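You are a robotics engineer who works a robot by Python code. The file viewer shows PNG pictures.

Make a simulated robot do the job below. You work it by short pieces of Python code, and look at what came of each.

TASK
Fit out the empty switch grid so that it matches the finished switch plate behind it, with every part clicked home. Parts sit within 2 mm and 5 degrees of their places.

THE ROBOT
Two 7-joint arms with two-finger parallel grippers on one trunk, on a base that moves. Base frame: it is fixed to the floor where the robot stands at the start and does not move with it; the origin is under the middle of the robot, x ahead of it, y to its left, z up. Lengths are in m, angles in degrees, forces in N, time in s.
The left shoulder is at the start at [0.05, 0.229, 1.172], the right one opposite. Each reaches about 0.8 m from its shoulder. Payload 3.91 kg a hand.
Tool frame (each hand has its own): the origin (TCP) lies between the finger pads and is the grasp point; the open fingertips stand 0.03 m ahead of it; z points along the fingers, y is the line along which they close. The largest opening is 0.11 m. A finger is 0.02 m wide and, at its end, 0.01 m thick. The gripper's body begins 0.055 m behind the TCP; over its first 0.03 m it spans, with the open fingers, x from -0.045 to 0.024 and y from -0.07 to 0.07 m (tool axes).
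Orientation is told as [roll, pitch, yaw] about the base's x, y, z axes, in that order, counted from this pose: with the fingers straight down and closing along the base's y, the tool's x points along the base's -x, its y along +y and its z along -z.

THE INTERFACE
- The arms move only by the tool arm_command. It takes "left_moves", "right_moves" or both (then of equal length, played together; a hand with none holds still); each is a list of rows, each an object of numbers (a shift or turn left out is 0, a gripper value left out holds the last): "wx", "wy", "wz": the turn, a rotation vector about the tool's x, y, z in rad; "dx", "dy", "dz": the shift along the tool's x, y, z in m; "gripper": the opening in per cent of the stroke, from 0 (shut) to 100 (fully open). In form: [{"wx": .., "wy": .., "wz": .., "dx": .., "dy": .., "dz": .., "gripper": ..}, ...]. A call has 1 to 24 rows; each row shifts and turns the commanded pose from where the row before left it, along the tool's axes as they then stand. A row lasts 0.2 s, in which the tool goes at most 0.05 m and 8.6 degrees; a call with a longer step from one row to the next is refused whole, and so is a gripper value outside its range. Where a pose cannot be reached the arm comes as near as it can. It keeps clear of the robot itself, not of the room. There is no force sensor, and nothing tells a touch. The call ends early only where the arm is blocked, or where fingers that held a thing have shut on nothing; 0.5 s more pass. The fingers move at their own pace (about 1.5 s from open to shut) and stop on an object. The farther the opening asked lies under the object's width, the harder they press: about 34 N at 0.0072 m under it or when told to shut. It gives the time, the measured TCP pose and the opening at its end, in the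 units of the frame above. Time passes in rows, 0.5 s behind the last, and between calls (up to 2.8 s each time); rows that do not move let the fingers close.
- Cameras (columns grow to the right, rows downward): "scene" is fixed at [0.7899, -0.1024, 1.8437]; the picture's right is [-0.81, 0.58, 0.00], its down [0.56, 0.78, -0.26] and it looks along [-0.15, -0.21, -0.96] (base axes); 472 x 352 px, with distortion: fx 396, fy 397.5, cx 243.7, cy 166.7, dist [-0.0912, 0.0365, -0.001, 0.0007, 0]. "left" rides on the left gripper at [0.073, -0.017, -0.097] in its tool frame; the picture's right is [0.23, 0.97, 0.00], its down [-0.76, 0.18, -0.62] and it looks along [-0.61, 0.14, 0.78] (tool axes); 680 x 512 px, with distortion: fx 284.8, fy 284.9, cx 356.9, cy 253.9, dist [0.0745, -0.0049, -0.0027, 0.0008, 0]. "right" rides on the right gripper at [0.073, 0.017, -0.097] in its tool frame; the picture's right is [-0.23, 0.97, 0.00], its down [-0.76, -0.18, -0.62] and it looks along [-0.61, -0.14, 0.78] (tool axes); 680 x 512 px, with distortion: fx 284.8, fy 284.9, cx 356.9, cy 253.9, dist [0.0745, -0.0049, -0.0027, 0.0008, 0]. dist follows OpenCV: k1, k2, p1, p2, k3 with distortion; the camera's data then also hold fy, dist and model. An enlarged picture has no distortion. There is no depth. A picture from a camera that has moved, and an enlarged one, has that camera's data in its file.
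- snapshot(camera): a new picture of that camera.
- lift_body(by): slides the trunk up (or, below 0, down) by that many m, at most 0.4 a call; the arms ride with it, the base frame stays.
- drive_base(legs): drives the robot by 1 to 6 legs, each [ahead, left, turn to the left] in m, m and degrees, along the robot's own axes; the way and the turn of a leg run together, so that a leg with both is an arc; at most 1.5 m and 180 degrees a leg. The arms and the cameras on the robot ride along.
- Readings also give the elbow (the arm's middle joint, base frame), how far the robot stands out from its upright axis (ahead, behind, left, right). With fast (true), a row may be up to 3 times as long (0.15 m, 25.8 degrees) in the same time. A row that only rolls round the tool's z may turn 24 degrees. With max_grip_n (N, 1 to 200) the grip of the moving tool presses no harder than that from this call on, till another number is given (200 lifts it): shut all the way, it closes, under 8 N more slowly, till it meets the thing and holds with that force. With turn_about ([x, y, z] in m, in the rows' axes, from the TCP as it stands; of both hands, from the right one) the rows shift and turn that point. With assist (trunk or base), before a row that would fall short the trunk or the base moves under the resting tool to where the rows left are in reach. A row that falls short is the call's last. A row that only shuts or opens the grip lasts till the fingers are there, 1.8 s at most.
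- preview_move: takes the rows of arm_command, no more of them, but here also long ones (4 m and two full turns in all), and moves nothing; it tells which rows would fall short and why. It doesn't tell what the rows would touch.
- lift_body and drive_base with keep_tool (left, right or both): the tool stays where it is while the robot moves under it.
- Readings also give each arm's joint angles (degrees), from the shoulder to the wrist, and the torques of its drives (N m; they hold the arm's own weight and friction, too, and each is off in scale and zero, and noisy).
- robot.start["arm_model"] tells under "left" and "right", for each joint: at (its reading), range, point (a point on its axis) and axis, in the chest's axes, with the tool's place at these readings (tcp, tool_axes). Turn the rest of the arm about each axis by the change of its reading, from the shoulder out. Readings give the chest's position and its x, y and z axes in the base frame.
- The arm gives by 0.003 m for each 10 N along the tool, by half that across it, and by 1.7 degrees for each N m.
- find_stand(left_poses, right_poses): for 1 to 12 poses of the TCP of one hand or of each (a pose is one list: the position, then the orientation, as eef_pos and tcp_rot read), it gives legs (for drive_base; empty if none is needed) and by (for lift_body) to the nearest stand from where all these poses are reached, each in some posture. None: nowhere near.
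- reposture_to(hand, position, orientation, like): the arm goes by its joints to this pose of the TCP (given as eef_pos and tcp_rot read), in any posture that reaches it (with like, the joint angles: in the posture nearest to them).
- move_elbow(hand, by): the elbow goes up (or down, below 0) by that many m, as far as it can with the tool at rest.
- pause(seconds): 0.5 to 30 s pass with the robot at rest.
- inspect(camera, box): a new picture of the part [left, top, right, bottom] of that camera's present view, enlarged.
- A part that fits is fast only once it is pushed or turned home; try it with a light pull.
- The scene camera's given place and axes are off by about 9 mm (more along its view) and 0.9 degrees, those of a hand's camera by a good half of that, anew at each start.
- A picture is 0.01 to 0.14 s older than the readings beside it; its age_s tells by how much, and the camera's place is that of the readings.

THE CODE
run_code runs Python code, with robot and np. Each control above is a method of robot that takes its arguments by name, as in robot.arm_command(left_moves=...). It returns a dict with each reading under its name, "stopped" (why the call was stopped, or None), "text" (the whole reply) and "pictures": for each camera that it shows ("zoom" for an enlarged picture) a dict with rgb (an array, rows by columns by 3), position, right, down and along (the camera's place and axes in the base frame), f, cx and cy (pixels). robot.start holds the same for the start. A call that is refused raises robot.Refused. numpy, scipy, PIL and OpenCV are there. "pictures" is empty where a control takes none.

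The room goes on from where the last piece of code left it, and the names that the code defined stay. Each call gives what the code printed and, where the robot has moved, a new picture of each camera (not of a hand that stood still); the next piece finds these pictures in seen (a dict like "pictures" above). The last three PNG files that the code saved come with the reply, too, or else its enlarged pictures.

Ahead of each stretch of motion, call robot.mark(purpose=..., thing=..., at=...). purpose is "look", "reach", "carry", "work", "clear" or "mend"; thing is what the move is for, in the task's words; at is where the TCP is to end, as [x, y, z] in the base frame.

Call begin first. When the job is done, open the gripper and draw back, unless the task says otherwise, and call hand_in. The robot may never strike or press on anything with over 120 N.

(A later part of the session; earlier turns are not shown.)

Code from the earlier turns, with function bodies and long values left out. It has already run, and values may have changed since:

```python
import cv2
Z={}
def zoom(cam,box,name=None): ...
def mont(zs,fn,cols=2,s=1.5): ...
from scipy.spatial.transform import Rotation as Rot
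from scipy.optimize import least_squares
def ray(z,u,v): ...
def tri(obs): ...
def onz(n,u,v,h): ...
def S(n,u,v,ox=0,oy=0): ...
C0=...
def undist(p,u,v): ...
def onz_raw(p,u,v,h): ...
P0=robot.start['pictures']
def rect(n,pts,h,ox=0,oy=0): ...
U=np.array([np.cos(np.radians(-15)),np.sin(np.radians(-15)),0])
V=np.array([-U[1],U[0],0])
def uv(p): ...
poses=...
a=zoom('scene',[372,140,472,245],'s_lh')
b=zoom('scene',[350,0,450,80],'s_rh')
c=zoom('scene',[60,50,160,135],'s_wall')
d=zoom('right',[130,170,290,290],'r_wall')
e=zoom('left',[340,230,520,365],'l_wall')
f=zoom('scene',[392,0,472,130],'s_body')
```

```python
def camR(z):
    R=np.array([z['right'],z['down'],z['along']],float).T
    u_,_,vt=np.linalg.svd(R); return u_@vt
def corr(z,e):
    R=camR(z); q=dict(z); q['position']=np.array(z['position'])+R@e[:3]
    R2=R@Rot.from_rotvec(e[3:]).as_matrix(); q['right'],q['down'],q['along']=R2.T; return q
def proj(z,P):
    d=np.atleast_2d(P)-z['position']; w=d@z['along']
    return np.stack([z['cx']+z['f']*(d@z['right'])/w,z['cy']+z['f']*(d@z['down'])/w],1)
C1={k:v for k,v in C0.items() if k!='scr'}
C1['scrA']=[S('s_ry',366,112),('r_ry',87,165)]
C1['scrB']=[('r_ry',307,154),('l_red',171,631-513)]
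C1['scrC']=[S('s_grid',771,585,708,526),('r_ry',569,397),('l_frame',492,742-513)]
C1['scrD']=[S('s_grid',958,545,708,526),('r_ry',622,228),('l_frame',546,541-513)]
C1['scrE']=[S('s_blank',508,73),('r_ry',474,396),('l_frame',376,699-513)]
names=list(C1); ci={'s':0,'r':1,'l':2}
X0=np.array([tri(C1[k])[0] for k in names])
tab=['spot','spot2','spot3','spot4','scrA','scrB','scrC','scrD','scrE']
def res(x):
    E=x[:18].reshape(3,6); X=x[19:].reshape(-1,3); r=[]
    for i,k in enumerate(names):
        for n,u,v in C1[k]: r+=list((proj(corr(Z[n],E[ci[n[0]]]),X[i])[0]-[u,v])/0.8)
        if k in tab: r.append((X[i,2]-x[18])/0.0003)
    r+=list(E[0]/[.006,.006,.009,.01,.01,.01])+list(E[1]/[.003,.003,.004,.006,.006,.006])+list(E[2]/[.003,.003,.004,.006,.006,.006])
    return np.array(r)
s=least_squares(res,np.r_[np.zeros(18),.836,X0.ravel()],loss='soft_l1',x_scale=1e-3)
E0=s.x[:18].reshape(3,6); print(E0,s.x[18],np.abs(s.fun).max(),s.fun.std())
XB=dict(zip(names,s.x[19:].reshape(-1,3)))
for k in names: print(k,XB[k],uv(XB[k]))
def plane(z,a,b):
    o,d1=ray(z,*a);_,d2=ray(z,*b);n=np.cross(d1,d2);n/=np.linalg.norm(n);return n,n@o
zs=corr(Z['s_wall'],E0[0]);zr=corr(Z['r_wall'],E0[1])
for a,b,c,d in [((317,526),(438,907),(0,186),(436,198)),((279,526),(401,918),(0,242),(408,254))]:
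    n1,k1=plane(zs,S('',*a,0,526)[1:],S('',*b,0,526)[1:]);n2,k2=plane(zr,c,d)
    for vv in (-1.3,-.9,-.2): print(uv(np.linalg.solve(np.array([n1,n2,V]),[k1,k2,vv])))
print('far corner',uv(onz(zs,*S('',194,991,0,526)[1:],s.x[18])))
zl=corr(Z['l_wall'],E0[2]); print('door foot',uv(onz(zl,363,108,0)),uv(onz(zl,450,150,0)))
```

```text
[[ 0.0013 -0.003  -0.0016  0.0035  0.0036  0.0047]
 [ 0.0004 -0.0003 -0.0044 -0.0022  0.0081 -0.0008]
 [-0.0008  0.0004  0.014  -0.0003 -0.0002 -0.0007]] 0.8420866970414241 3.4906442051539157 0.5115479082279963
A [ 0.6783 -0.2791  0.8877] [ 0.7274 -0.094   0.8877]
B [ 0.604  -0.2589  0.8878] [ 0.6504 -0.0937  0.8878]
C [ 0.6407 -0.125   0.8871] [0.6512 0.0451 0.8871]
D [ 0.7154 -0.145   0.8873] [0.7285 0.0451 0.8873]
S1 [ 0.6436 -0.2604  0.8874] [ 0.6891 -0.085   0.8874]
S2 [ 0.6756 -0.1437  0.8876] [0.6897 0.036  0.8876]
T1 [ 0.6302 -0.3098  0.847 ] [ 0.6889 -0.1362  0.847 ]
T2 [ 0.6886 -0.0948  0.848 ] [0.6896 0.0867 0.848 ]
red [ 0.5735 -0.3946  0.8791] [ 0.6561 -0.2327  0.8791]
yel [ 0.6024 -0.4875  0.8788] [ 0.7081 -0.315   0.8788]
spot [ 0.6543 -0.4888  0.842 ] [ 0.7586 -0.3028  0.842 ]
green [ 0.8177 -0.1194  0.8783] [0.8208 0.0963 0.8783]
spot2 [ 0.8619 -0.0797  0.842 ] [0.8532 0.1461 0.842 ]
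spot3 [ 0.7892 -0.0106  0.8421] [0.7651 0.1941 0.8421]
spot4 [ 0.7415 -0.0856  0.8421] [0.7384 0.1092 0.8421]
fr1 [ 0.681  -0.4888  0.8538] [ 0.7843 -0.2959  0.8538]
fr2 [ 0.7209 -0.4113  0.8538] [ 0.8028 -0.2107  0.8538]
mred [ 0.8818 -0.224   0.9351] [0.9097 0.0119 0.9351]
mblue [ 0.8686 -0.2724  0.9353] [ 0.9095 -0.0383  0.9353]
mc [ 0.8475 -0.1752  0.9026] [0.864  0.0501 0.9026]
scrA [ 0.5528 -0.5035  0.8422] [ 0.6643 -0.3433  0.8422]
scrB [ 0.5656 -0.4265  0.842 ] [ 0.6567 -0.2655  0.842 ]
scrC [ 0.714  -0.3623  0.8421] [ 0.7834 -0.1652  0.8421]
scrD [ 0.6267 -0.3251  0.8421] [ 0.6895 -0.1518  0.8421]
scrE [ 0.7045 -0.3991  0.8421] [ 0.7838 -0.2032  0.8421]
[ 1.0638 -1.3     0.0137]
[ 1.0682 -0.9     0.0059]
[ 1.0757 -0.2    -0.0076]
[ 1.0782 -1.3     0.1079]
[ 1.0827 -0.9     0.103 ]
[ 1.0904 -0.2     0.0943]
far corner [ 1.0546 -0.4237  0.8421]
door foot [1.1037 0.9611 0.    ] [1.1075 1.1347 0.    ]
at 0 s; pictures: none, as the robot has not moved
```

```python
zb=corr(Z['s_body'],E0[0])
for n,(u,v) in dict(hipfront=(1275,880),hipscrew=(1292,912),dark=(1372,950),thightop=(1330,800),knee=(1150,985),thing=(1232,660),thing2=(1310,745),body=(1395,830)).items():
    o,d=ray(zb,*S('',u,v,708,526)[1:]); print(n,[ (o+d*(h-o[2])/d[2]).round(3) for h in (.45,.6,.75,.9,1.05,1.17)])
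zoom('scene',[432,30,472,150])
AM=robot.start['arm_model']
def fk(hand,q,all=False):
    m=AM[hand];R=np.eye(3);t=np.zeros(3);pts=[]
    for i in range(7):
        a=np.array(m['axis'][i]);a/=np.linalg.norm(a);p=np.array(m['point'][i])
        pts.append(R@p+t)
        Ri=Rot.from_rotvec(a*np.radians(q[i]-m['at'][i])).as_matrix()
        t=R@(p-Ri@p)+t;R=R@Ri
    P=R@np.array(m['tcp'])+t;Rt=R@np.array(m['tool_axes']).T
    return (P,Rt,np.array(pts)) if all else (P,Rt)
R0=np.diag([-1.,1,-1])
def rpy2R(r): return Rot.from_euler('xyz',r,degrees=True).as_matrix()@R0
def R2rpy(R): return Rot.from_matrix(R@R0.T).as_euler('xyz',degrees=True)
pts=np.array(AM['right']['point']);print(np.linalg.norm(pts[3]-pts[1]),np.linalg.norm(pts[5]-pts[3]))
for e in (2,10,20,30,40,60):
    q=list(AM['right']['at']);q[3]=e;_,_,p=fk('right',q,True);print(e,np.linalg.norm(p[5]-p[1]))
for ps in ([[0.9246,-0.497,0.90,0,0,-12]],[[0.9246,-0.497,0.90,0,-15,-12]],[[0.9246,-0.497,0.90,0,0,-12],[0.853,-0.606,0.88,0,0,-40],[0.665,-0.2,0.92,0,0,-105],[0.838,-0.109,0.90,0,0,-61],[0.589,-0.403,0.90,0,0,-47]]):
    print(robot.find_stand(right_poses=ps)['text'])
```

```text
hipfront [array([-0.35, -0.16,  0.45]), array([-0.228, -0.154,  0.6  ]), array([-0.106, -0.148,  0.75 ]), array([ 0.016, -0.142,  0.9  ]), array([ 0.139, -0.136,  1.05 ]), array([ 0.236, -0.131,  1.17 ])]
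hipscrew [array([-0.339, -0.125,  0.45 ]), array([-0.218, -0.123,  0.6  ]), array([-0.097, -0.12 ,  0.75 ]), array([ 0.024, -0.118,  0.9  ]), array([ 0.145, -0.116,  1.05 ]), array([ 0.242, -0.114,  1.17 ])]
dark [array([-0.374, -0.049,  0.45 ]), array([-0.249, -0.055,  0.6  ]), array([-0.124, -0.061,  0.75 ]), array([ 0.001, -0.067,  0.9  ]), array([ 0.125, -0.073,  1.05 ]), array([ 0.225, -0.077,  1.17 ])]
thightop [array([-0.459, -0.191,  0.45 ]), array([-0.325, -0.182,  0.6  ]), array([-0.191, -0.172,  0.75 ]), array([-0.057, -0.163,  0.9  ]), array([ 0.077, -0.154,  1.05 ]), array([ 0.184, -0.146,  1.17 ])]
knee [array([-0.171, -0.151,  0.45 ]), array([-0.068, -0.146,  0.6  ]), array([ 0.035, -0.141,  0.75 ]), array([ 0.138, -0.136,  0.9  ]), array([ 0.241, -0.131,  1.05 ]), array([ 0.323, -0.126,  1.17 ])]
thing [array([-0.494, -0.368,  0.45 ]), array([-0.356, -0.339,  0.6  ]), array([-0.219, -0.311,  0.75 ]), array([-0.081, -0.282,  0.9  ]), array([ 0.057, -0.254,  1.05 ]), array([ 0.167, -0.231,  1.17 ])]
thing2 [array([-0.488, -0.248,  0.45 ]), array([-0.351, -0.233,  0.6  ]), array([-0.214, -0.217,  0.75 ]), array([-0.077, -0.202,  0.9  ]), array([ 0.06 , -0.186,  1.05 ]), array([ 0.17 , -0.174,  1.17 ])]
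body [array([-0.488, -0.128,  0.45 ]), array([-0.351, -0.126,  0.6  ]), array([-0.214, -0.123,  0.75 ]), array([-0.077, -0.12 ,  0.9  ]), array([ 0.06 , -0.118,  1.05 ]), array([ 0.17 , -0.116,  1.17 ])]
0.31066966379097916 0.3007001662786371
2 0.6106650853683839
10 0.6112247688935617
20 0.6077389848008649
30 0.5996292021992249
40 0.5869571936135015
60 0.5483466451733897
legs: [[0.3, -0.225, 0.0], [0.0, 0.0, 30.0]]
by: -0.1
legs: [[0.375, -0.075, 0.0]]
by: -0.1
legs: [[0.3, -0.15, 0.0], [0.0, 0.0, 30.0]]
by: 0.1
at 0 s; pictures: scene, 031_zoom.png
```

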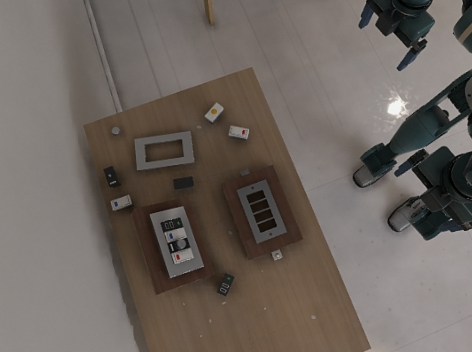

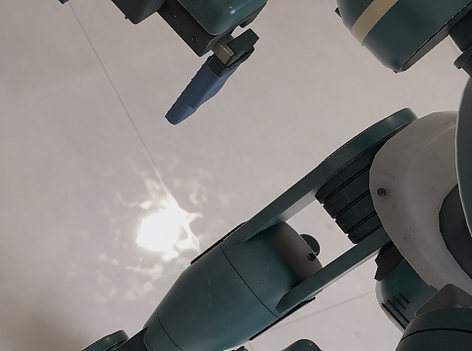

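```python
def ik(hand,P,R,chest,q0,w=0.002,qc=None):
    rg=np.array(AM[hand]['range']); mid=rg.mean(1); hw=(rg[:,1]-rg[:,0])/2
    def f(q):
        p,r=fk(hand,q)
        return np.r_[(p+chest-P)*10,Rot.from_matrix(r@R.T).as_rotvec()*3,w*10*((q-mid)/hw)**5]
    s=least_squares(f,np.clip(q0,rg[:,0]+1,rg[:,1]-1),bounds=(rg[:,0],rg[:,1]),max_nfev=60)
    return s.x,np.linalg.norm(s.fun[:6])
keys=dict(blue=[0.932,-0.423,0.90,0,-8,-15],bluep=[0.657,-0.214,0.92,0,-8,-15],red=[0.584,-0.403,0.90,0,0,43],redup=[0.584,-0.403,0.96,0,0,43],place=[0.66,-0.2,0.92,0,0,-105],dim=[0.918,-0.497,0.90,0,-8,-12],usb=[0.832,-0.11,0.90,0,0,-61],frame=[0.77,-0.483,0.875,0,0,-27],knob=[0.847,-0.606,0.875,0,0,-30])
for ch in ([.324,-.192,1.171],[.324,-.192,1.24],[.30,-.192,1.171],[.30,-.192,1.22],[.31,-.24,1.171],[.31,-.10,1.171]):
    print(ch)
    for k,p in keys.items():
        q,e=ik('right',np.array(p[:3]),rpy2R(p[3:]),np.array(ch),np.array(AM['right']['at']))
        print('  ',k,q.round(0),round(e,4),(fk('right',q,True)[2][3]+ch).round(2))
```

```text
[0.324, -0.192, 1.171]
   blue [ -66.  147.   39.   84.  -70.   48. -127.] 0.6295 [ 0.62 -0.58  1.27]
   bluep [-66. 147.  59. 132. -95.  59. -68.] 0.8897 [ 0.62 -0.58  1.27]
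   red [ -56.  135.   29.  144. -104.   51. -131.] 0.0079 [ 0.57 -0.63  1.28]
   redup [ -47.  129.   37.  144.  -86.   60. -144.] 0.1261 [ 0.53 -0.65  1.3 ]
   place [-66. 147.  59. 129. -85.  56.  14.] 0.9567 [ 0.62 -0.58  1.27]
   dim [ -66.  147.   31.   77.  -61.   46. -142.] 0.2903 [ 0.62 -0.58  1.26]
   usb [-66. 147.  58. 111. -78.  49. -48.] 2.1112 [ 0.62 -0.58  1.27]
   frame [ -62.  139.   29.  102.  -73.   47. -110.] 0.0004 [ 0.59 -0.62  1.27]
   knob [ -66.  145.   14.   71.  -38.   47. -149.] 0.0021 [ 0.62 -0.6   1.26]
[0.324, -0.192, 1.24]
   blue [ -66.  147.   31.   89.  -71.   37. -124.] 0.9899 [ 0.62 -0.58  1.33]
   bluep [ -66.  147.   48.  132. -103.   49.  -67.] 1.1974 [ 0.62 -0.58  1.34]
   red [ -66.  147.   21.  138. -122.   39. -116.] 0.0236 [ 0.62 -0.58  1.33]
   redup [ -58.  136.   28.  143. -107.   50. -130.] 0.0006 [ 0.58 -0.63  1.35]
   place [-66. 147.  49. 129. -92.  46.  15.] 1.2608 [ 0.62 -0.58  1.34]
   dim [ -66.  147.   24.   83.  -61.   34. -139.] 0.678 [ 0.62 -0.58  1.33]
   usb [-66. 147.  51. 113. -82.  42. -47.] 2.3886 [ 0.62 -0.58  1.34]
   frame [ -66.  147.   18.  100.  -68.   31. -112.] 0.18 [ 0.62 -0.58  1.33]
   knob [ -66.  147.    6.   79.  -33.   33. -151.] 0.4349 [ 0.62 -0.59  1.33]
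[0.3, -0.192, 1.171]
   blue [ -66.  147.   39.   82.  -69.   47. -129.] 0.7946 [ 0.6  -0.58  1.27]
   bluep [-66. 147.  59. 129. -94.  58. -72.] 0.9006 [ 0.6  -0.58  1.27]
   red [ -56.  136.   30.  140. -100.   50. -137.] 0.0004 [ 0.55 -0.63  1.29]
   redup [ -46.  130.   36.  142.  -86.   59. -145.] 0.0004 [ 0.51 -0.65  1.31]
   place [-66. 147.  59. 125. -84.  56.  10.] 0.981 [ 0.6  -0.58  1.27]
   dim [ -66.  147.   32.   75.  -60.   46. -144.] 0.4659 [ 0.6  -0.58  1.26]
   usb [-66. 147.  58. 109. -78.  48. -51.] 2.1964 [ 0.6  -0.58  1.27]
   frame [ -65.  141.   31.   96.  -69.   48. -115.] 0.0005 [ 0.58 -0.61  1.26]
   knob [ -66.  147.   13.   69.  -34.   47. -152.] 0.147 [ 0.6  -0.59  1.26]
[0.3, -0.192, 1.22]
   blue [ -66.  147.   34.   85.  -69.   40. -127.] 1.033 [ 0.6  -0.58  1.31]
   bluep [-66. 147.  51. 129. -99.  51. -71.] 1.11 [ 0.6  -0.58  1.32]
   red [ -65.  140.   28.  135. -111.   45. -129.] 0.0005 [ 0.58 -0.61  1.31]
   redup [ -54.  135.   31.  140.  -97.   51. -138.] 0.0004 [ 0.54 -0.63  1.34]
   place [-66. 147.  51. 126. -88.  49.  11.] 1.1868 [ 0.6  -0.58  1.32]
   dim [ -66.  147.   26.   80.  -60.   38. -142.] 0.7208 [ 0.6  -0.58  1.31]
   usb [-66. 147.  53. 110. -80.  43. -50.] 2.3836 [ 0.6  -0.58  1.32]
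   frame [ -66.  147.   21.   95.  -64.   36. -117.] 0.14 [ 0.6  -0.58  1.31]
   knob [ -66.  147.    9.   75.  -33.   38. -151.] 0.4457 [ 0.6  -0.59  1.31]
[0.31, -0.24, 1.171]
   blue [ -66.  147.   43.   87.  -74.   48. -121.] 0.9255 [ 0.61 -0.63  1.27]
   bluep [-66. 147.  61. 130. -93.  57. -70.] 1.2789 [ 0.61 -0.62  1.27]
   red [ -64.  143.   41.  140. -101.   54. -125.] 0.0006 [ 0.6  -0.64  1.27]
   redup [ -54.  139.   48.  142.  -86.   59. -133.] 0.0005 [ 0.57 -0.66  1.3 ]
   place [-66. 147.  61. 127. -83.  54.  13.] 1.3548 [ 0.61 -0.62  1.27]
   dim [ -66.  147.   37.   81.  -67.   47. -134.] 0.5287 [ 0.61 -0.63  1.26]
   usb [-66. 147.  59. 112. -78.  47. -47.] 2.5259 [ 0.61 -0.62  1.27]
   frame [ -66.  145.   34.  100.  -73.   48. -105.] 0.0007 [ 0.6  -0.64  1.26]
   knob [ -66.  147.   19.   75.  -44.   47. -140.] 0.0819 [ 0.61 -0.63  1.26]
[0.31, -0.1, 1.171]
   blue [ -66.  147.   30.   73.  -57.   46. -144.] 0.4639 [ 0.61 -0.49  1.26]
   bluep [-66. 147.  53. 130. -98.  60. -71.] 0.1819 [ 0.61 -0.48  1.27]
   red [ -35.  124.    2.  139.  -99.   46. -158.] 0.0003 [ 0.48 -0.59  1.3 ]
   redup [ -18.  108.    7.  142.  -89.   69. -167.] 0.0005 [ 0.41 -0.62  1.26]
   place [-66. 147.  53. 125. -86.  58.  10.] 0.2554 [ 0.61 -0.48  1.27]
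   dim [ -66.  147.   20.   66.  -43.   45. -163.] 0.2833 [ 0.61 -0.49  1.26]
   usb [-66. 147.  54. 106. -77.  51. -55.] 1.4924 [ 0.61 -0.48  1.27]
   frame [ -59.  133.   20.   93.  -64.   46. -131.] 0.0003 [ 0.56 -0.55  1.27]
   knob [ -66.  145.    0.   62.  -18.   48. -171.] 0.239 [ 0.6  -0.51  1.26]
at 0 s; pictures: none, as the robot has not moved
```

```python
for ch in ([.324,-.192,1.171],[.324,-.192,1.24],[.30,-.192,1.171],[.30,-.192,1.24],[.31,-.10,1.171],[.33,-.10,1.24],[.35,-.06,1.21]):
    print(ch)
    for k,p in keys.items():
        best=min([ik('right',np.array(p[:3]),rpy2R(p[3:]),np.array(ch),np.array(q0,float)) for q0 in ([90,50,-70,100,-70,90,-100],)],key=lambda t:t[1])
        q,e=best
        print('  ',k,q.round(0),round(e,4),(fk('right',q,True)[2][3]+ch).round(2))
```

```text
[0.324, -0.192, 1.171]
   blue [  84.   31.  -96.   64.  -97.   75. -130.] 0.0 [ 0.65 -0.56  1.14]
   bluep [  94.   17. -106.  120. -101.   79.  -61.] 0.0 [ 0.68 -0.49  1.19]
   red [  82.   64. -104.  144. -109.   80. -141.] 0.008 [ 0.52 -0.69  1.15]
   redup [ 100.   64. -107.  144.  -92.   82. -143.] 0.1262 [ 0.53 -0.69  1.19]
   place [  92.   17. -103.  114.  -94.   78.   22.] 0.0 [ 0.68 -0.49  1.18]
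   dim [  84.   41.  -95.   68.  -96.   73. -140.] 0.0001 [ 0.62 -0.61  1.14]
   usb [ 83.  -7. -96.  55. -92.  82. -57.] 0.0001 [ 0.68 -0.36  1.13]
   frame [  78.   59.  -94.  102.  -99.   77. -108.] 0.0 [ 0.55 -0.67  1.13]
   knob [  79.   56.  -93.   71.  -92.   77. -134.] 0.0 [ 0.56 -0.67  1.13]
[0.324, -0.192, 1.24]
   blue [  76.   28.  -95.   58. -100.   69. -132.] 0.0 [ 0.65 -0.55  1.17]
   bluep [  81.   17. -108.  115. -114.   79.  -62.] 0.0 [ 0.67 -0.49  1.19]
   red [  70.   62. -107.  137. -123.   75. -141.] 0.0003 [ 0.53 -0.68  1.18]
   redup [  80.   64. -104.  143. -111.   80. -141.] 0.0006 [ 0.52 -0.69  1.21]
   place [  79.   17. -104.  110. -106.   78.   21.] 0.0 [ 0.67 -0.49  1.18]
   dim [  76.   38.  -95.   62.  -99.   67. -141.] 0.0001 [ 0.62 -0.59  1.18]
   usb [  74.   -9.  -94.   48. -101.   78.  -60.] 0.0002 [ 0.66 -0.35  1.15]
   frame [  68.   55.  -92.   96. -105.   71. -109.] 0.0 [ 0.55 -0.66  1.17]
   knob [  70.   52.  -90.   65.  -95.   70. -136.] 0.0001 [ 0.57 -0.65  1.17]
[0.3, -0.192, 1.171]
   blue [  84.   26.  -95.   54.  -95.   75. -136.] 0.0001 [ 0.64 -0.54  1.14]
   bluep [  93.   18. -105.  116. -101.   79.  -66.] 0.0 [ 0.65 -0.5   1.18]
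   red [  84.   63. -104.  140. -107.   80. -144.] 0.0004 [ 0.51 -0.69  1.15]
   redup [  96.   64. -102.  142.  -94.   84. -145.] 0.0005 [ 0.5  -0.69  1.18]
   place [  91.   17. -103.  109.  -93.   78.   17.] 0.0 [ 0.65 -0.49  1.17]
   dim [  84.   36.  -95.   58.  -95.   73. -144.] 0.0001 [ 0.61 -0.59  1.14]
   usb [ 83. -11. -95.  45. -93.  82. -63.] 0.0002 [ 0.65 -0.34  1.13]
   frame [  79.   55.  -95.   96.  -98.   77. -111.] 0.0 [ 0.54 -0.66  1.13]
   knob [  79.   51.  -93.   63.  -91.   77. -138.] 0.0001 [ 0.56 -0.65  1.13]
[0.3, -0.192, 1.24]
   blue [  76.   22.  -94.   46.  -98.   68. -138.] 0.0001 [ 0.64 -0.52  1.17]
   bluep [  81.   18. -107.  111. -113.   79.  -66.] 0.0 [ 0.65 -0.5   1.19]
   red [  73.   60. -107.  133. -119.   74. -144.] 0.0002 [ 0.51 -0.68  1.18]
   redup [  82.   62. -105.  139. -109.   79. -144.] 0.0003 [ 0.51 -0.69  1.21]
   place [  80.   17. -103.  105. -104.   77.   16.] 0.0 [ 0.65 -0.49  1.18]
   dim [  76.   32.  -94.   51.  -96.   67. -147.] 0.0001 [ 0.61 -0.57  1.17]
   usb [  74.  -14.  -93.   36. -101.   78.  -68.] 0.0004 [ 0.63 -0.33  1.16]
   frame [  69.   52.  -92.   90. -103.   71. -112.] 0.0 [ 0.54 -0.65  1.17]
   knob [  71.   47.  -90.   56.  -93.   71. -141.] 0.0001 [ 0.56 -0.63  1.16]
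[0.31, -0.1, 1.171]
   blue [  83.   36.  -94.   55.  -94.   74. -145.] 0.0001 [ 0.62 -0.49  1.14]
   bluep [  91.   37. -105.  128. -106.   81.  -72.] 0.0001 [ 0.62 -0.5   1.17]
   red [  75.   85.  -96.  139. -106.   78. -167.] 0.0004 [ 0.41 -0.64  1.16]
   redup [  82.   87.  -87.  142.  -94.   87. -168.] 0.0005 [ 0.4  -0.64  1.17]
   place [  90.   35. -103.  122.  -96.   79.   12.] 0.0 [ 0.62 -0.49  1.17]
   dim [  83.   43.  -93.   54.  -93.   73. -157.] 0.0002 [ 0.6  -0.53  1.14]
   usb [ 86.   9. -99.  69. -90.  79. -59.] 0.0 [ 0.67 -0.36  1.15]
   frame [  77.   65.  -92.   93.  -96.   77. -125.] 0.0 [ 0.5  -0.6   1.14]
   knob [  78.   54.  -90.   50.  -89.   78. -154.] 0.0002 [ 0.56 -0.57  1.13]
[0.33, -0.1, 1.24]
   blue [  76.   37.  -94.   57.  -98.   67. -142.] 0.0001 [ 0.63 -0.5   1.18]
   bluep [  78.   37. -106.  127. -120.   80.  -70.] 0.0001 [ 0.63 -0.5   1.18]
   red [  66.   82. -103.  136. -120.   68. -162.] 0.0003 [ 0.43 -0.63  1.21]
   redup [  66.   87.  -90.  142. -110.   77. -166.] 0.0005 [ 0.41 -0.64  1.23]
   place [  77.   35. -103.  121. -110.   79.   14.] 0.0 [ 0.64 -0.49  1.18]
   dim [  75.   44.  -94.   56.  -95.   65. -155.] 0.0002 [ 0.61 -0.53  1.18]
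   usb [ 77.   9. -98.  69. -99.  76. -57.] 0.0 [ 0.68 -0.36  1.17]
   frame [  65.   65.  -89.   92. -102.   69. -124.] 0.0 [ 0.52 -0.6   1.18]
   knob [  68.   53.  -87.   50.  -91.   71. -154.] 0.0002 [ 0.57 -0.57  1.17]
[0.35, -0.06, 1.21]
   blue [  79.   46.  -94.   65.  -97.   69. -144.] 0.0001 [ 0.63 -0.5   1.16]
   bluep [  81.   47. -105.  136. -118.   82.  -72.] 0.0002 [ 0.62 -0.5   1.17]
   red [ -28.  116.  -17.  140. -114.   42. -160.] 0.0005 [ 0.48 -0.57  1.32]
   redup [ -11.  126.  -24.  144.  -95.   41. -171.] 0.0182 [ 0.45 -0.54  1.38]
   place [  81.   45. -102.  130. -108.   80.   13.] 0.0001 [ 0.63 -0.49  1.17]
   dim [  78.   52.  -93.   61.  -94.   68. -157.] 0.0002 [ 0.6  -0.52  1.16]
   usb [ 81.  19. -99.  83. -97.  77. -53.] 0.0 [ 0.7  -0.37  1.16]
   frame [  66.   72.  -87.   95.  -99.   71. -129.] 0.0 [ 0.5  -0.58  1.17]
   knob [  70.   59.  -86.   52.  -90.   73. -158.] 0.0002 [ 0.57 -0.55  1.15]
at 0 s; pictures: none, as the robot has not moved
```

```python
for n in Z: Z[n]['view']=0
VIEWS={0:robot.start}
robot.mark(purpose='reach',thing='red rocker switch (step up to the table)',at=[0.591,-0.44,1.171])
r=robot.drive_base(legs=[[0.302,-0.14,0]])
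print(r['text']); ST=r
```

```text
time_s: 2.5
left_eef_pos: [0.7533, -0.1605, 1.197]
left_tcp_rot: [0.0, -0.1, -0.1]
left_gripper_width: 0.1104
left_joint angles: [115.7, 6.3, -86.0, 70.7, -67.5, 104.2, -111.8]
left_joint torques: [13.6, 3.15, 5.41, -2.06, 0.03, 0.06, 0.02]
left_elbow: [0.6293, 0.1011, 1.3093]
right_eef_pos: [0.5873, -0.4416, 1.1696]
right_tcp_rot: [0.0, 0.0, -0.2]
right_gripper_width: 0.11
right_joint angles: [-1.2, 116.1, 31.2, 126.1, -51.5, 95.8, -134.1]
right_joint torques: [3.52, 6.64, 3.41, -2.96, 0.0, -0.01, 0.01]
right_elbow: [0.3691, -0.6398, 1.3175]
trunk travel left (down, up): [-0.392, 0.111]
robot x, y, heading: [0.3018, -0.1391, 0.0]
stands out: [0.499, 0.295, 0.304, 0.576]
chest position: [0.2997, -0.1403, 1.1717]
chest axes: [[1.0, -0.0016, -0.0003], [0.0016, 1.0, 0.0002], [0.0003, -0.0002, 1.0]]
at 2 s; pictures: scene, right, left
```

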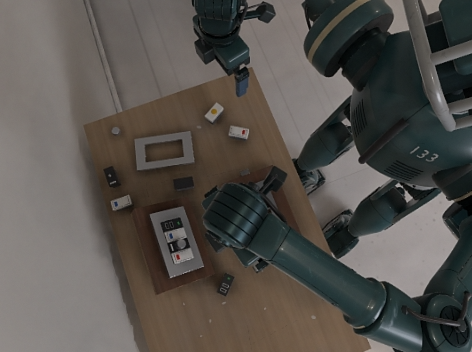

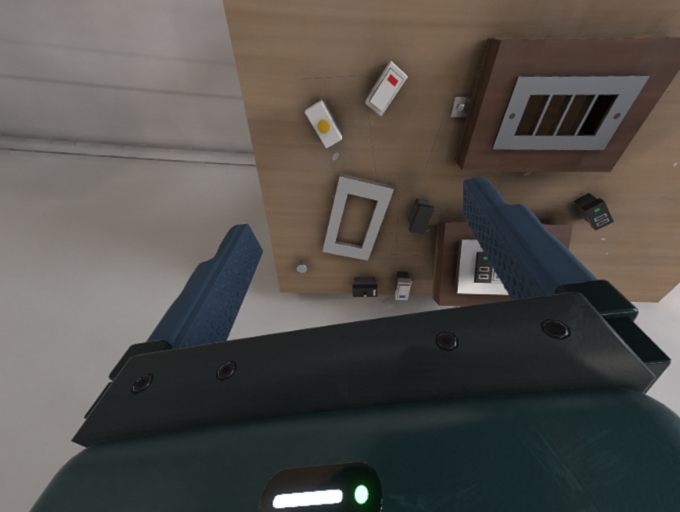

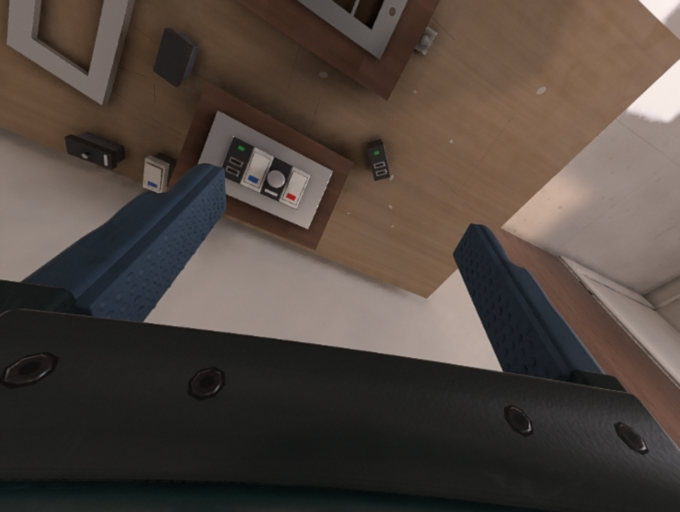

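```python
import time
VIEWS[1]=ST; CUR=1
def projraw(p,P):
    K=np.array([[p['f'],0,p['cx']],[0,p['fy'],p['cy']],[0,0,1]])
    d=(np.atleast_2d(P)-p['position'])@camR(p)
    return cv2.projectPoints(d.reshape(-1,1,3),np.zeros(3),np.zeros(3),K,np.array(p['dist']))[0].reshape(-1,2)
RAW={}
def zoomat(cam,P,rad,name,p=None):
    p=p or RAW[cam]; P=np.array(P,float); rad=np.ones(3)*rad
    pts=np.array([P+s*np.eye(3)[i]*rad[i] for i in range(3) for s in(-1,1)]+[P+np.array([a*rad[0],b*rad[1],0])*.7 for a in(-1,1) for b in (-1,1)])
    q=projraw(p,pts); H,W=p['rgb'].shape[:2]
    lo=q.min(0);hi=q.max(0);c=(lo+hi)/2;hw=np.maximum((hi-lo)/2,[W/12.,H/12.])
    box=[max(0,c[0]-hw[0]),max(0,c[1]-hw[1]),min(W,c[0]+hw[0]),min(H,c[1]+hw[1])]
    z=zoom(cam,box,f'{cam[0]}{CUR}_{name}'); z['view']=CUR; return z
RAW.update(seen)
t=time.time()
LOC=dict(red=[.584,-.403,.865],yel=[.603,-.487,.865],grid=[.66,-.202,.885],frame=[.77,-.483,.85],dim=[.918,-.497,.865],blue=[.932,-.423,.865],knob=[.847,-.606,.85],usb=[.832,-.11,.865],blank=[.776,-.374,.865],model=[.865,-.255,.93])
RAD=dict(grid=[.085,.085,.02],frame=[.095,.095,.02],model=[.095,.095,.03])
zs=[zoomat('right',LOC[k],RAD.get(k,.04),k) for k in LOC]
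zl=[zoomat('left',LOC[k],RAD.get(k,.04),k) for k in ('dim','blue','usb','model','blank','frame')]
for n,b in dict(l1_grid=[300,0,460,110]).items(): zoom('left',b,n)['view']=1
print(time.time()-t)
mont(zs[:4],'m1.png',s=1);mont(zs[4:8],'m2.png',s=1);mont(zl[:4],'m3.png',s=1)
```

```text
12.117313385009766
at 2 s; pictures: m1.png, m2.png, m3.png
```

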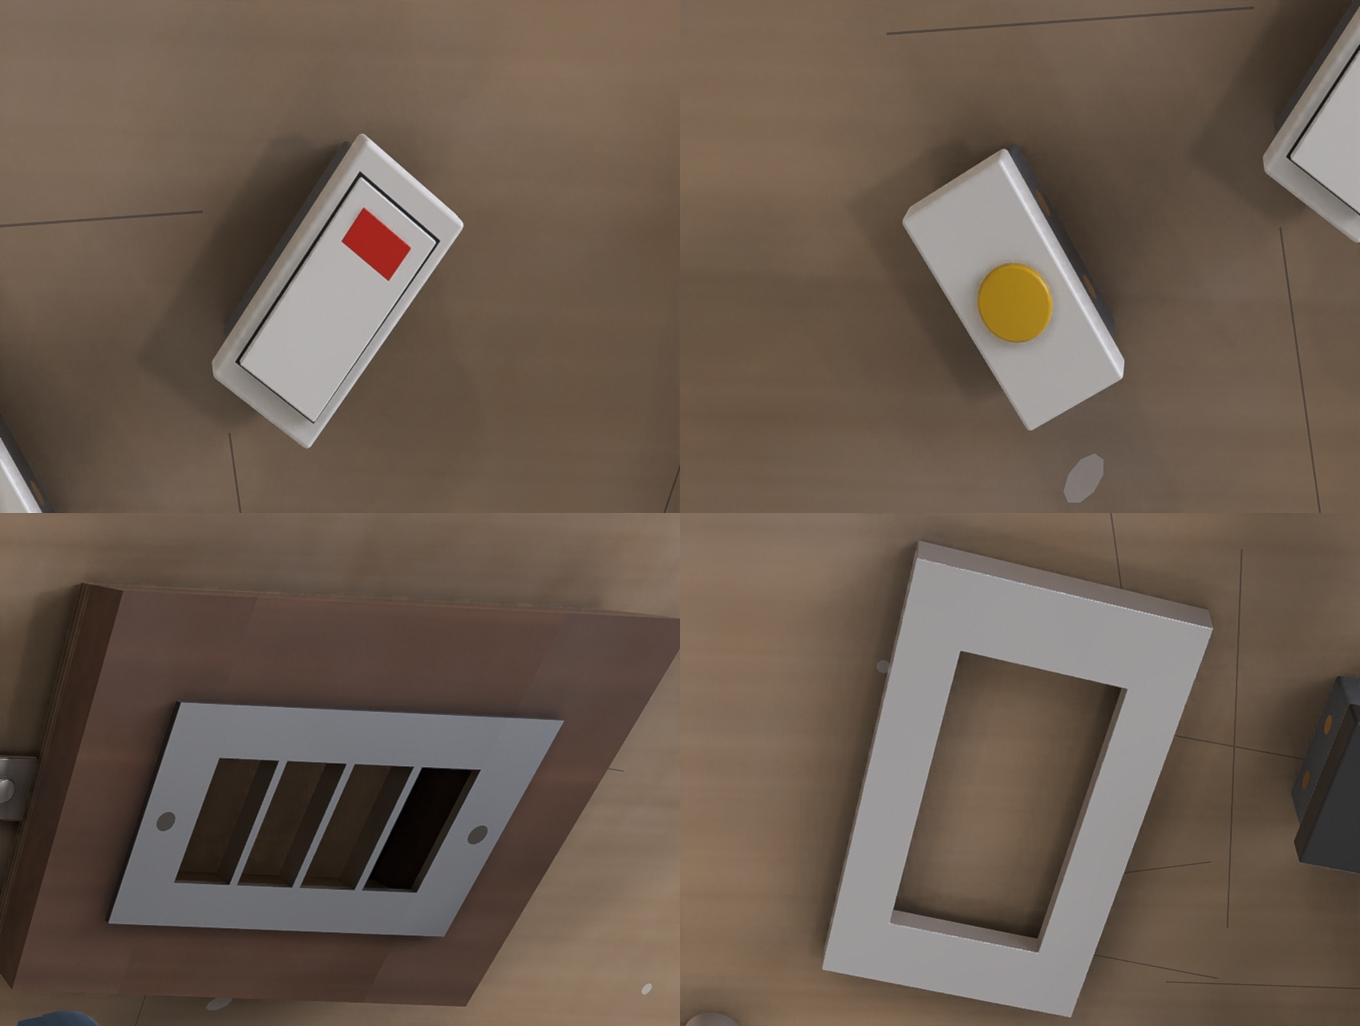

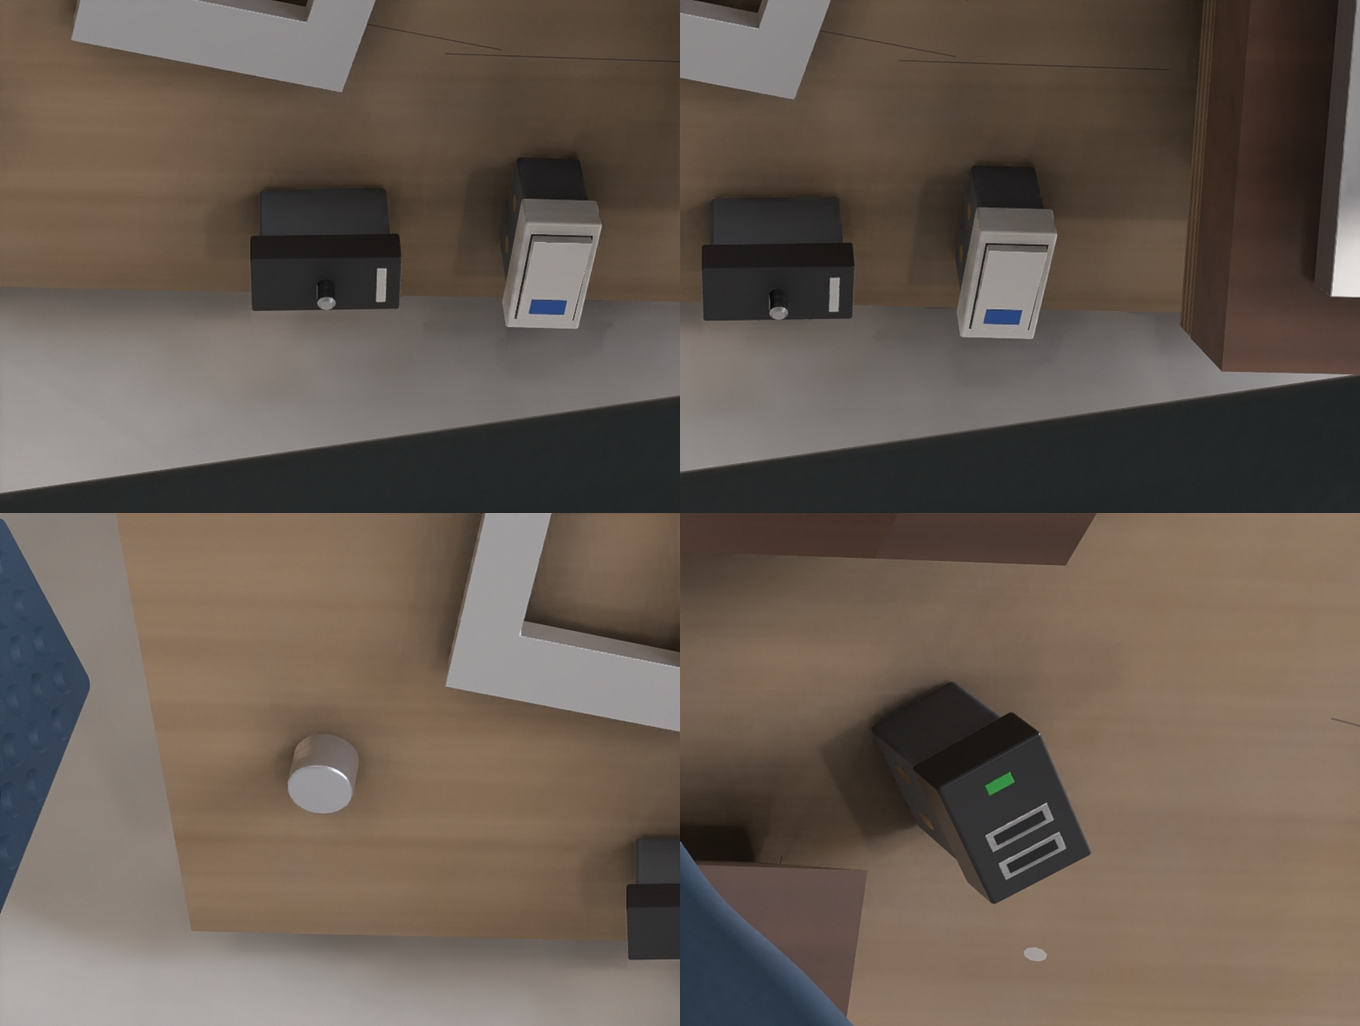

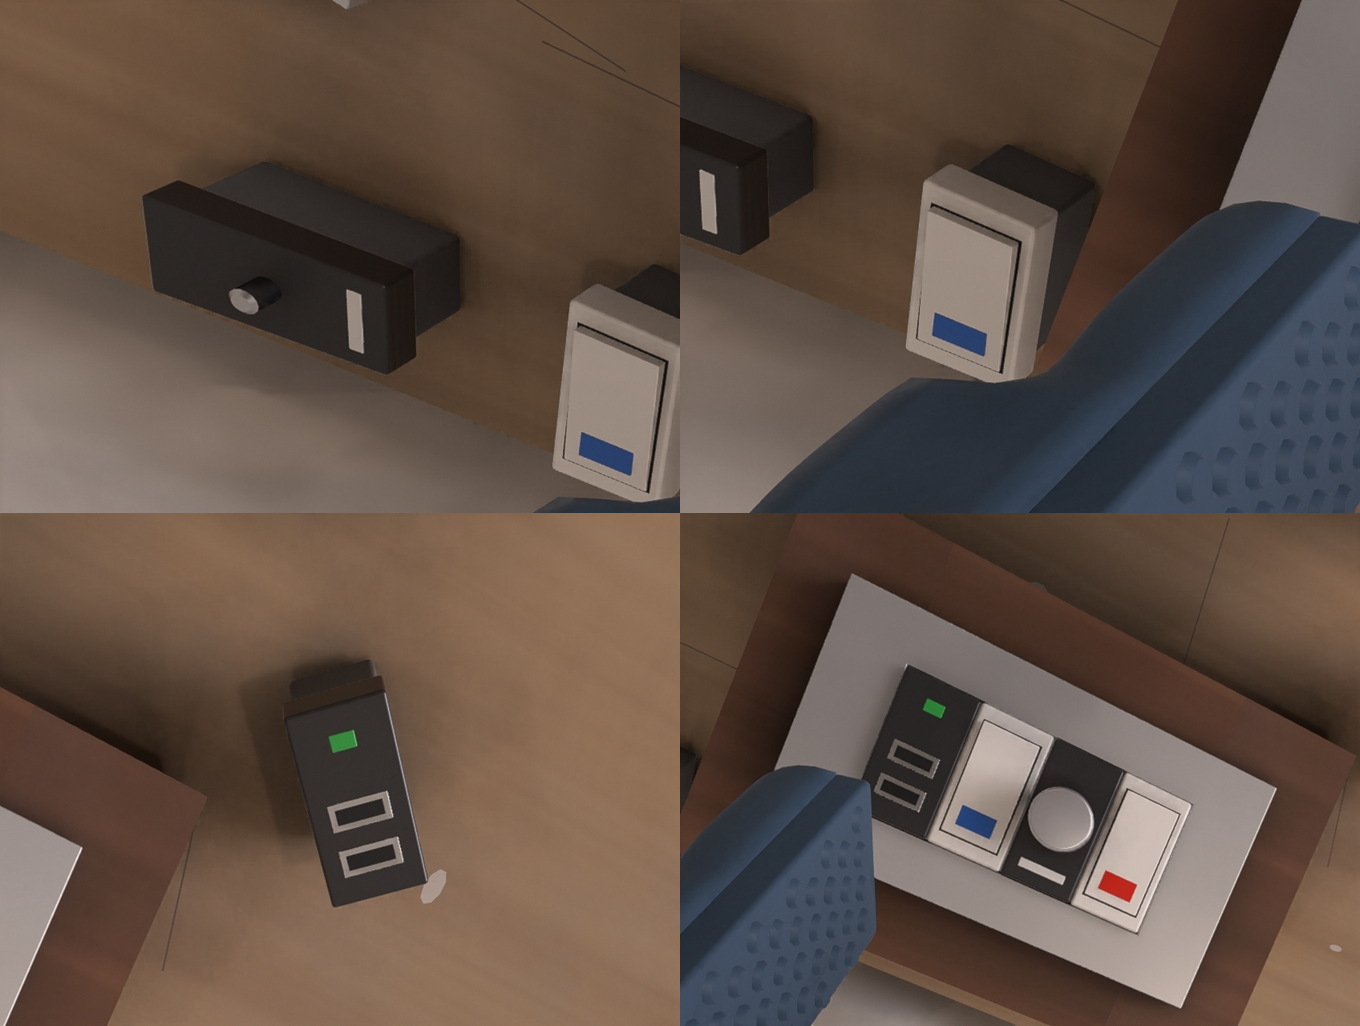

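```python
for n,b in dict(r1_fa=[150,215,290,320],r1_fb=[445,170,585,275],r1_raila=[60,320,260,470],r1_railb=[420,265,680,420]).items(): zoom('right',b,n)['view']=1
for n,b in dict(l1_fa=[110,155,250,260],l1_fb=[430,215,570,320]).items(): zoom('left',b,n)['view']=1
zoom('scene',[190,30,280,100],'s1_rh')['view']=1
mont([Z[k] for k in ('r1_fa','r1_fb','r1_raila','r1_railb')],'m1.png',s=1)
mont([Z[k] for k in ('l1_fa','l1_fb','l1_grid','r1_model')],'m2.png',s=1)
mont([Z['s1_rh']],'m3.png',cols=1,s=2)
```

```text
at 2 s; pictures: m1.png, m2.png, m3.png
```

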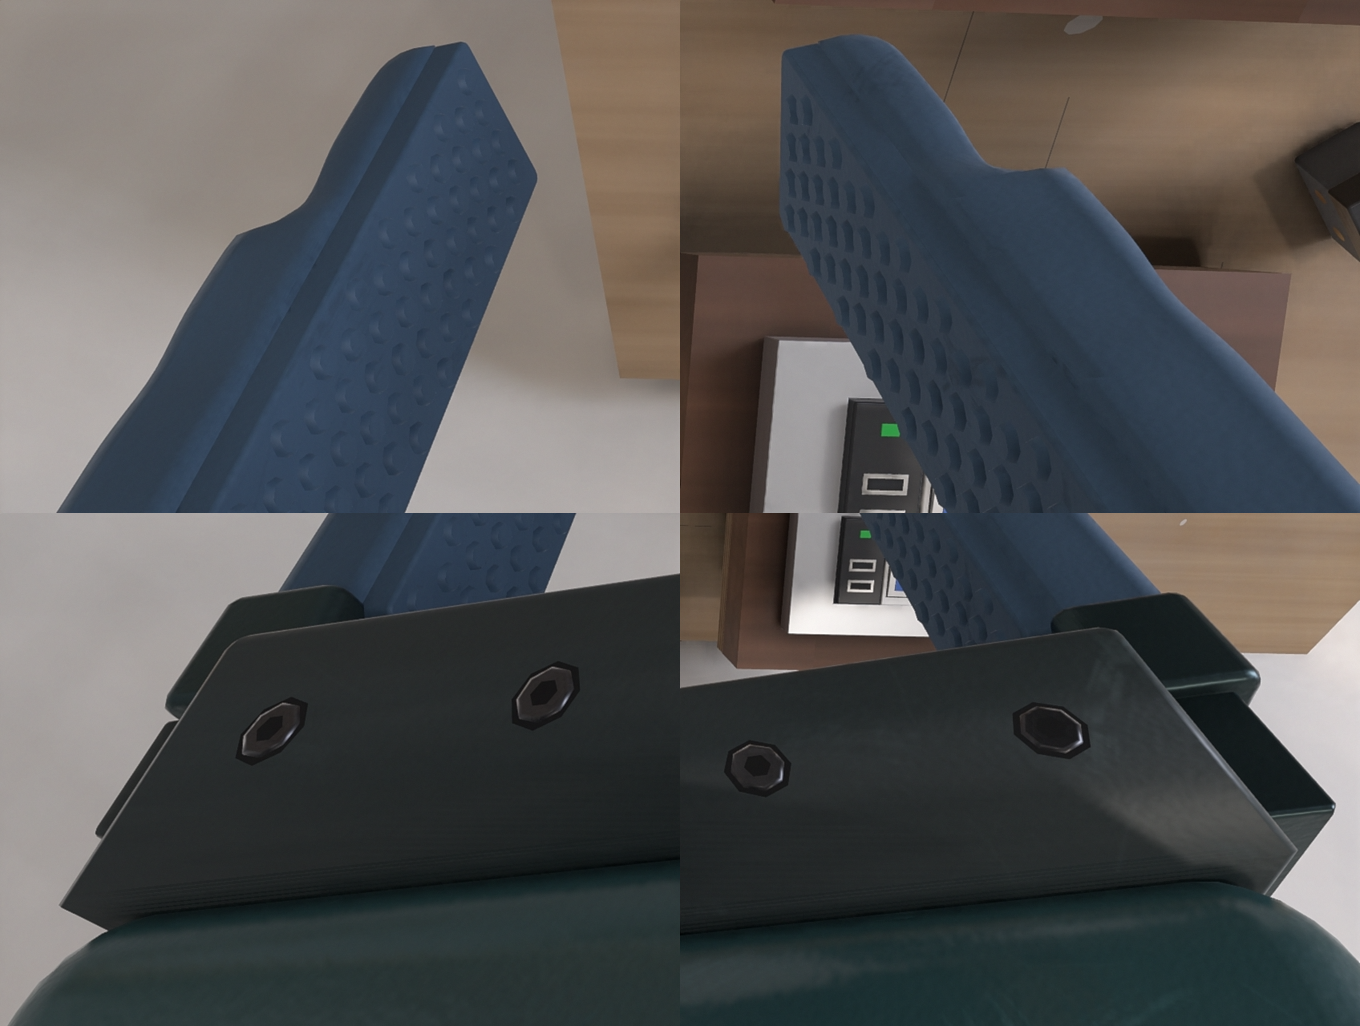

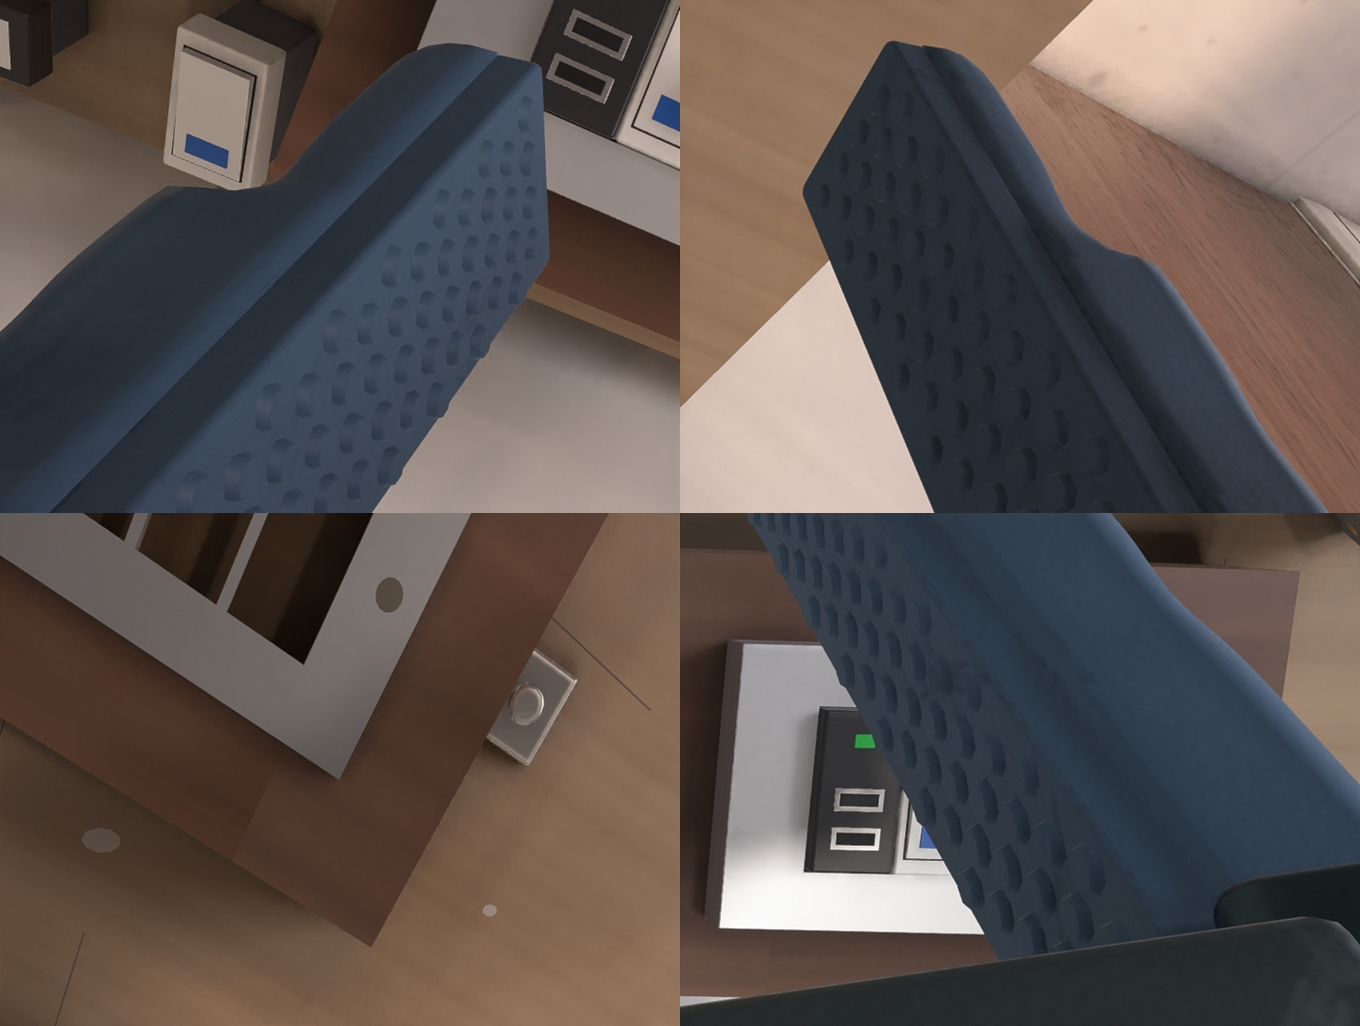

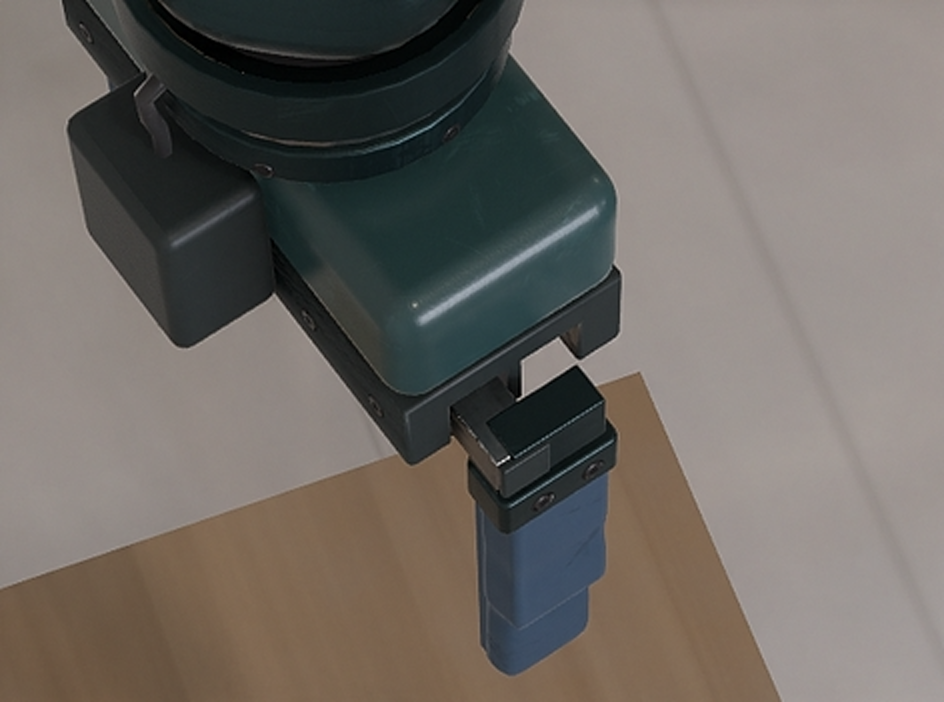

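```python
from scipy.ndimage import map_coordinates, gaussian_filter1d
PAR={};PRI={}
def par(n,v,s): PAR[n]=np.array(v,float);PRI[n]=(np.array(v,float),np.ones(len(v))*np.array(s,float))
class Trk:
    def __init__(s): s.k=[]
    def __getitem__(s,n):
        if n not in s.k: s.k.append(n)
        return PAR[n]
def rv(w):
    return cv2.Rodrigues(np.asarray(w,float))[0]
def Rz(a): c,s=np.cos(a),np.sin(a); return np.array([[c,-s,0],[s,c,0],[0,0,1.]])
HN={'r':'right','l':'left'}
# nominal mounts
MT={}
for h in 'rl':
    Rs=[];ts=[]
    for st,p in ((VIEWS[0],P0[HN[h]]),(VIEWS[1],RAW[HN[h]])):
        Rt=rpy2R(st[HN[h]+'_tcp_rot']);Rs.append(Rt.T@camR(p));ts.append(Rt.T@(p['position']-np.array(st[HN[h]+'_eef_pos'])))
    print(h,ts,Rs[0].T.ravel(),Rs[1].T.ravel())
    MT[h]=(Rot.from_matrix(Rs).mean().as_matrix(),np.mean(ts,0))
def toolread(z,h):
    R=camR(z)@MT[h][0].T; return R,np.array(z['position'])-R@MT[h][1]
for n,pts in dict(r1_fa=[(465,41),(539,178)],r1_fb=[(102,50),(99,221)],l1_fa=[(541,63),(550,260)],l1_fb=[(208,40),(122,190)]).items():
    R,t=toolread(Z[n],n[0])
    for u,v in pts:
        o,d=ray(Z[n],u,v);o=R.T@(o-t);d=R.T@d; print(n,(o+d*(.03-o[2])/d[2])*1000)
for n,pts in dict(r1_raila=[(272,731-513),(546,695-513),(61,906-513),(235,639-513)],r1_railb=[(78,768-513),(371,730-513),(436,626-513),(617,850-513)]).items():
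    R,t=toolread(Z[n],n[0])
    for u,v in pts:
        o,d=ray(Z[n],u,v);o=R.T@(o-t);d=R.T@d; print(n,(o+d*(.024-o[0])/d[0])*1000)
```

```text
r [array([ 0.0734,  0.0168, -0.0962]), array([ 0.0717,  0.0174, -0.0978])] [-0.2262  0.9741 -0.0006 -0.7612 -0.1772 -0.6239 -0.6078 -0.1407  0.7815] [-0.2273  0.9738 -0.0009 -0.7612 -0.1783 -0.6236 -0.6074 -0.1411  0.7818]
l [array([ 0.0742, -0.0173, -0.0962]), array([ 0.0699, -0.0157, -0.0988])] [ 0.2275  0.9738  0.0001 -0.7626  0.1782 -0.6218 -0.6055  0.1414  0.7832] [ 0.2293  0.9734 -0.0013 -0.7623  0.1787 -0.6221 -0.6052  0.1436  0.783 ]
r1_fa [  6.5227 -56.4172  30.    ]
r1_fa [-12.5316 -56.6215  30.    ]
r1_fb [ 5.3122 52.5347 30.    ]
r1_fb [-14.0377  52.1639  30.    ]
l1_fa [  8.1974 -63.2695  30.    ]
l1_fa [-13.2098 -63.3723  30.    ]
l1_fb [ 6.8576 59.5798 30.    ]
l1_fb [-14.2346  59.4259  30.    ]
r1_raila [ 24.     -40.3526 -65.1529]
r1_raila [ 24.     -21.6572 -65.1851]
r1_raila [ 24.     -47.9438 -74.3911]
r1_raila [ 24.     -48.12   -57.6382]
r1_railb [ 24.      22.9434 -65.3395]
r1_railb [ 24.      40.9171 -65.4014]
r1_railb [ 24.      48.6432 -58.1275]
r1_railb [ 24.      48.5947 -74.375 ]
at 2 s; pictures: none, as the robot has not moved
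```

```python
for c in ('right','left','right'):
    r=robot.snapshot(camera=c); print(r.keys()); print(r['text']); p=r['pictures'][c]; print(p['position'],p['right'],p['down'],p['along'])
for k in ('r1_red','r1_fa','r1_railb','l1_dim','l1_fb'): print(k,Z[k]['position'],Z[k]['along'])
print(RAW['right']['position'],RAW['left']['position'])
```

```text
dict_keys(['stopped', 'text', 'taken', 'pictures'])
taken
[ 0.5157 -0.4239  1.2674] [0.2307 0.973  0.0009] [ 0.7605 -0.1809  0.6235] [ 0.6069 -0.1432 -0.7817]
dict_keys(['stopped', 'text', 'taken', 'pictures'])
taken
[ 0.6832 -0.1761  1.2957] [-0.2276  0.9738  0.0009] [0.7615 0.1774 0.6234] [ 0.6068  0.1426 -0.7819]
dict_keys(['stopped', 'text', 'taken', 'pictures'])
taken
[ 0.5157 -0.4239  1.2674] [0.2307 0.973  0.0009] [ 0.7605 -0.1809  0.6235] [ 0.6069 -0.1432 -0.7817]
r1_red [ 0.5157 -0.4239  1.2674] [ 0.6069 -0.1432 -0.7817]
r1_fa [ 0.5157 -0.4239  1.2674] [ 0.6069 -0.1432 -0.7817]
r1_railb [ 0.5157 -0.4239  1.2674] [ 0.6069 -0.1432 -0.7817]
l1_dim [ 0.6832 -0.1761  1.2957] [ 0.6068  0.1426 -0.7819]
l1_fb [ 0.6832 -0.1761  1.2957] [ 0.6068  0.1426 -0.7819]
[ 0.5157 -0.4239  1.2674] [ 0.6832 -0.1761  1.2957]
at 2 s; pictures: none, as the robot has not moved
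```

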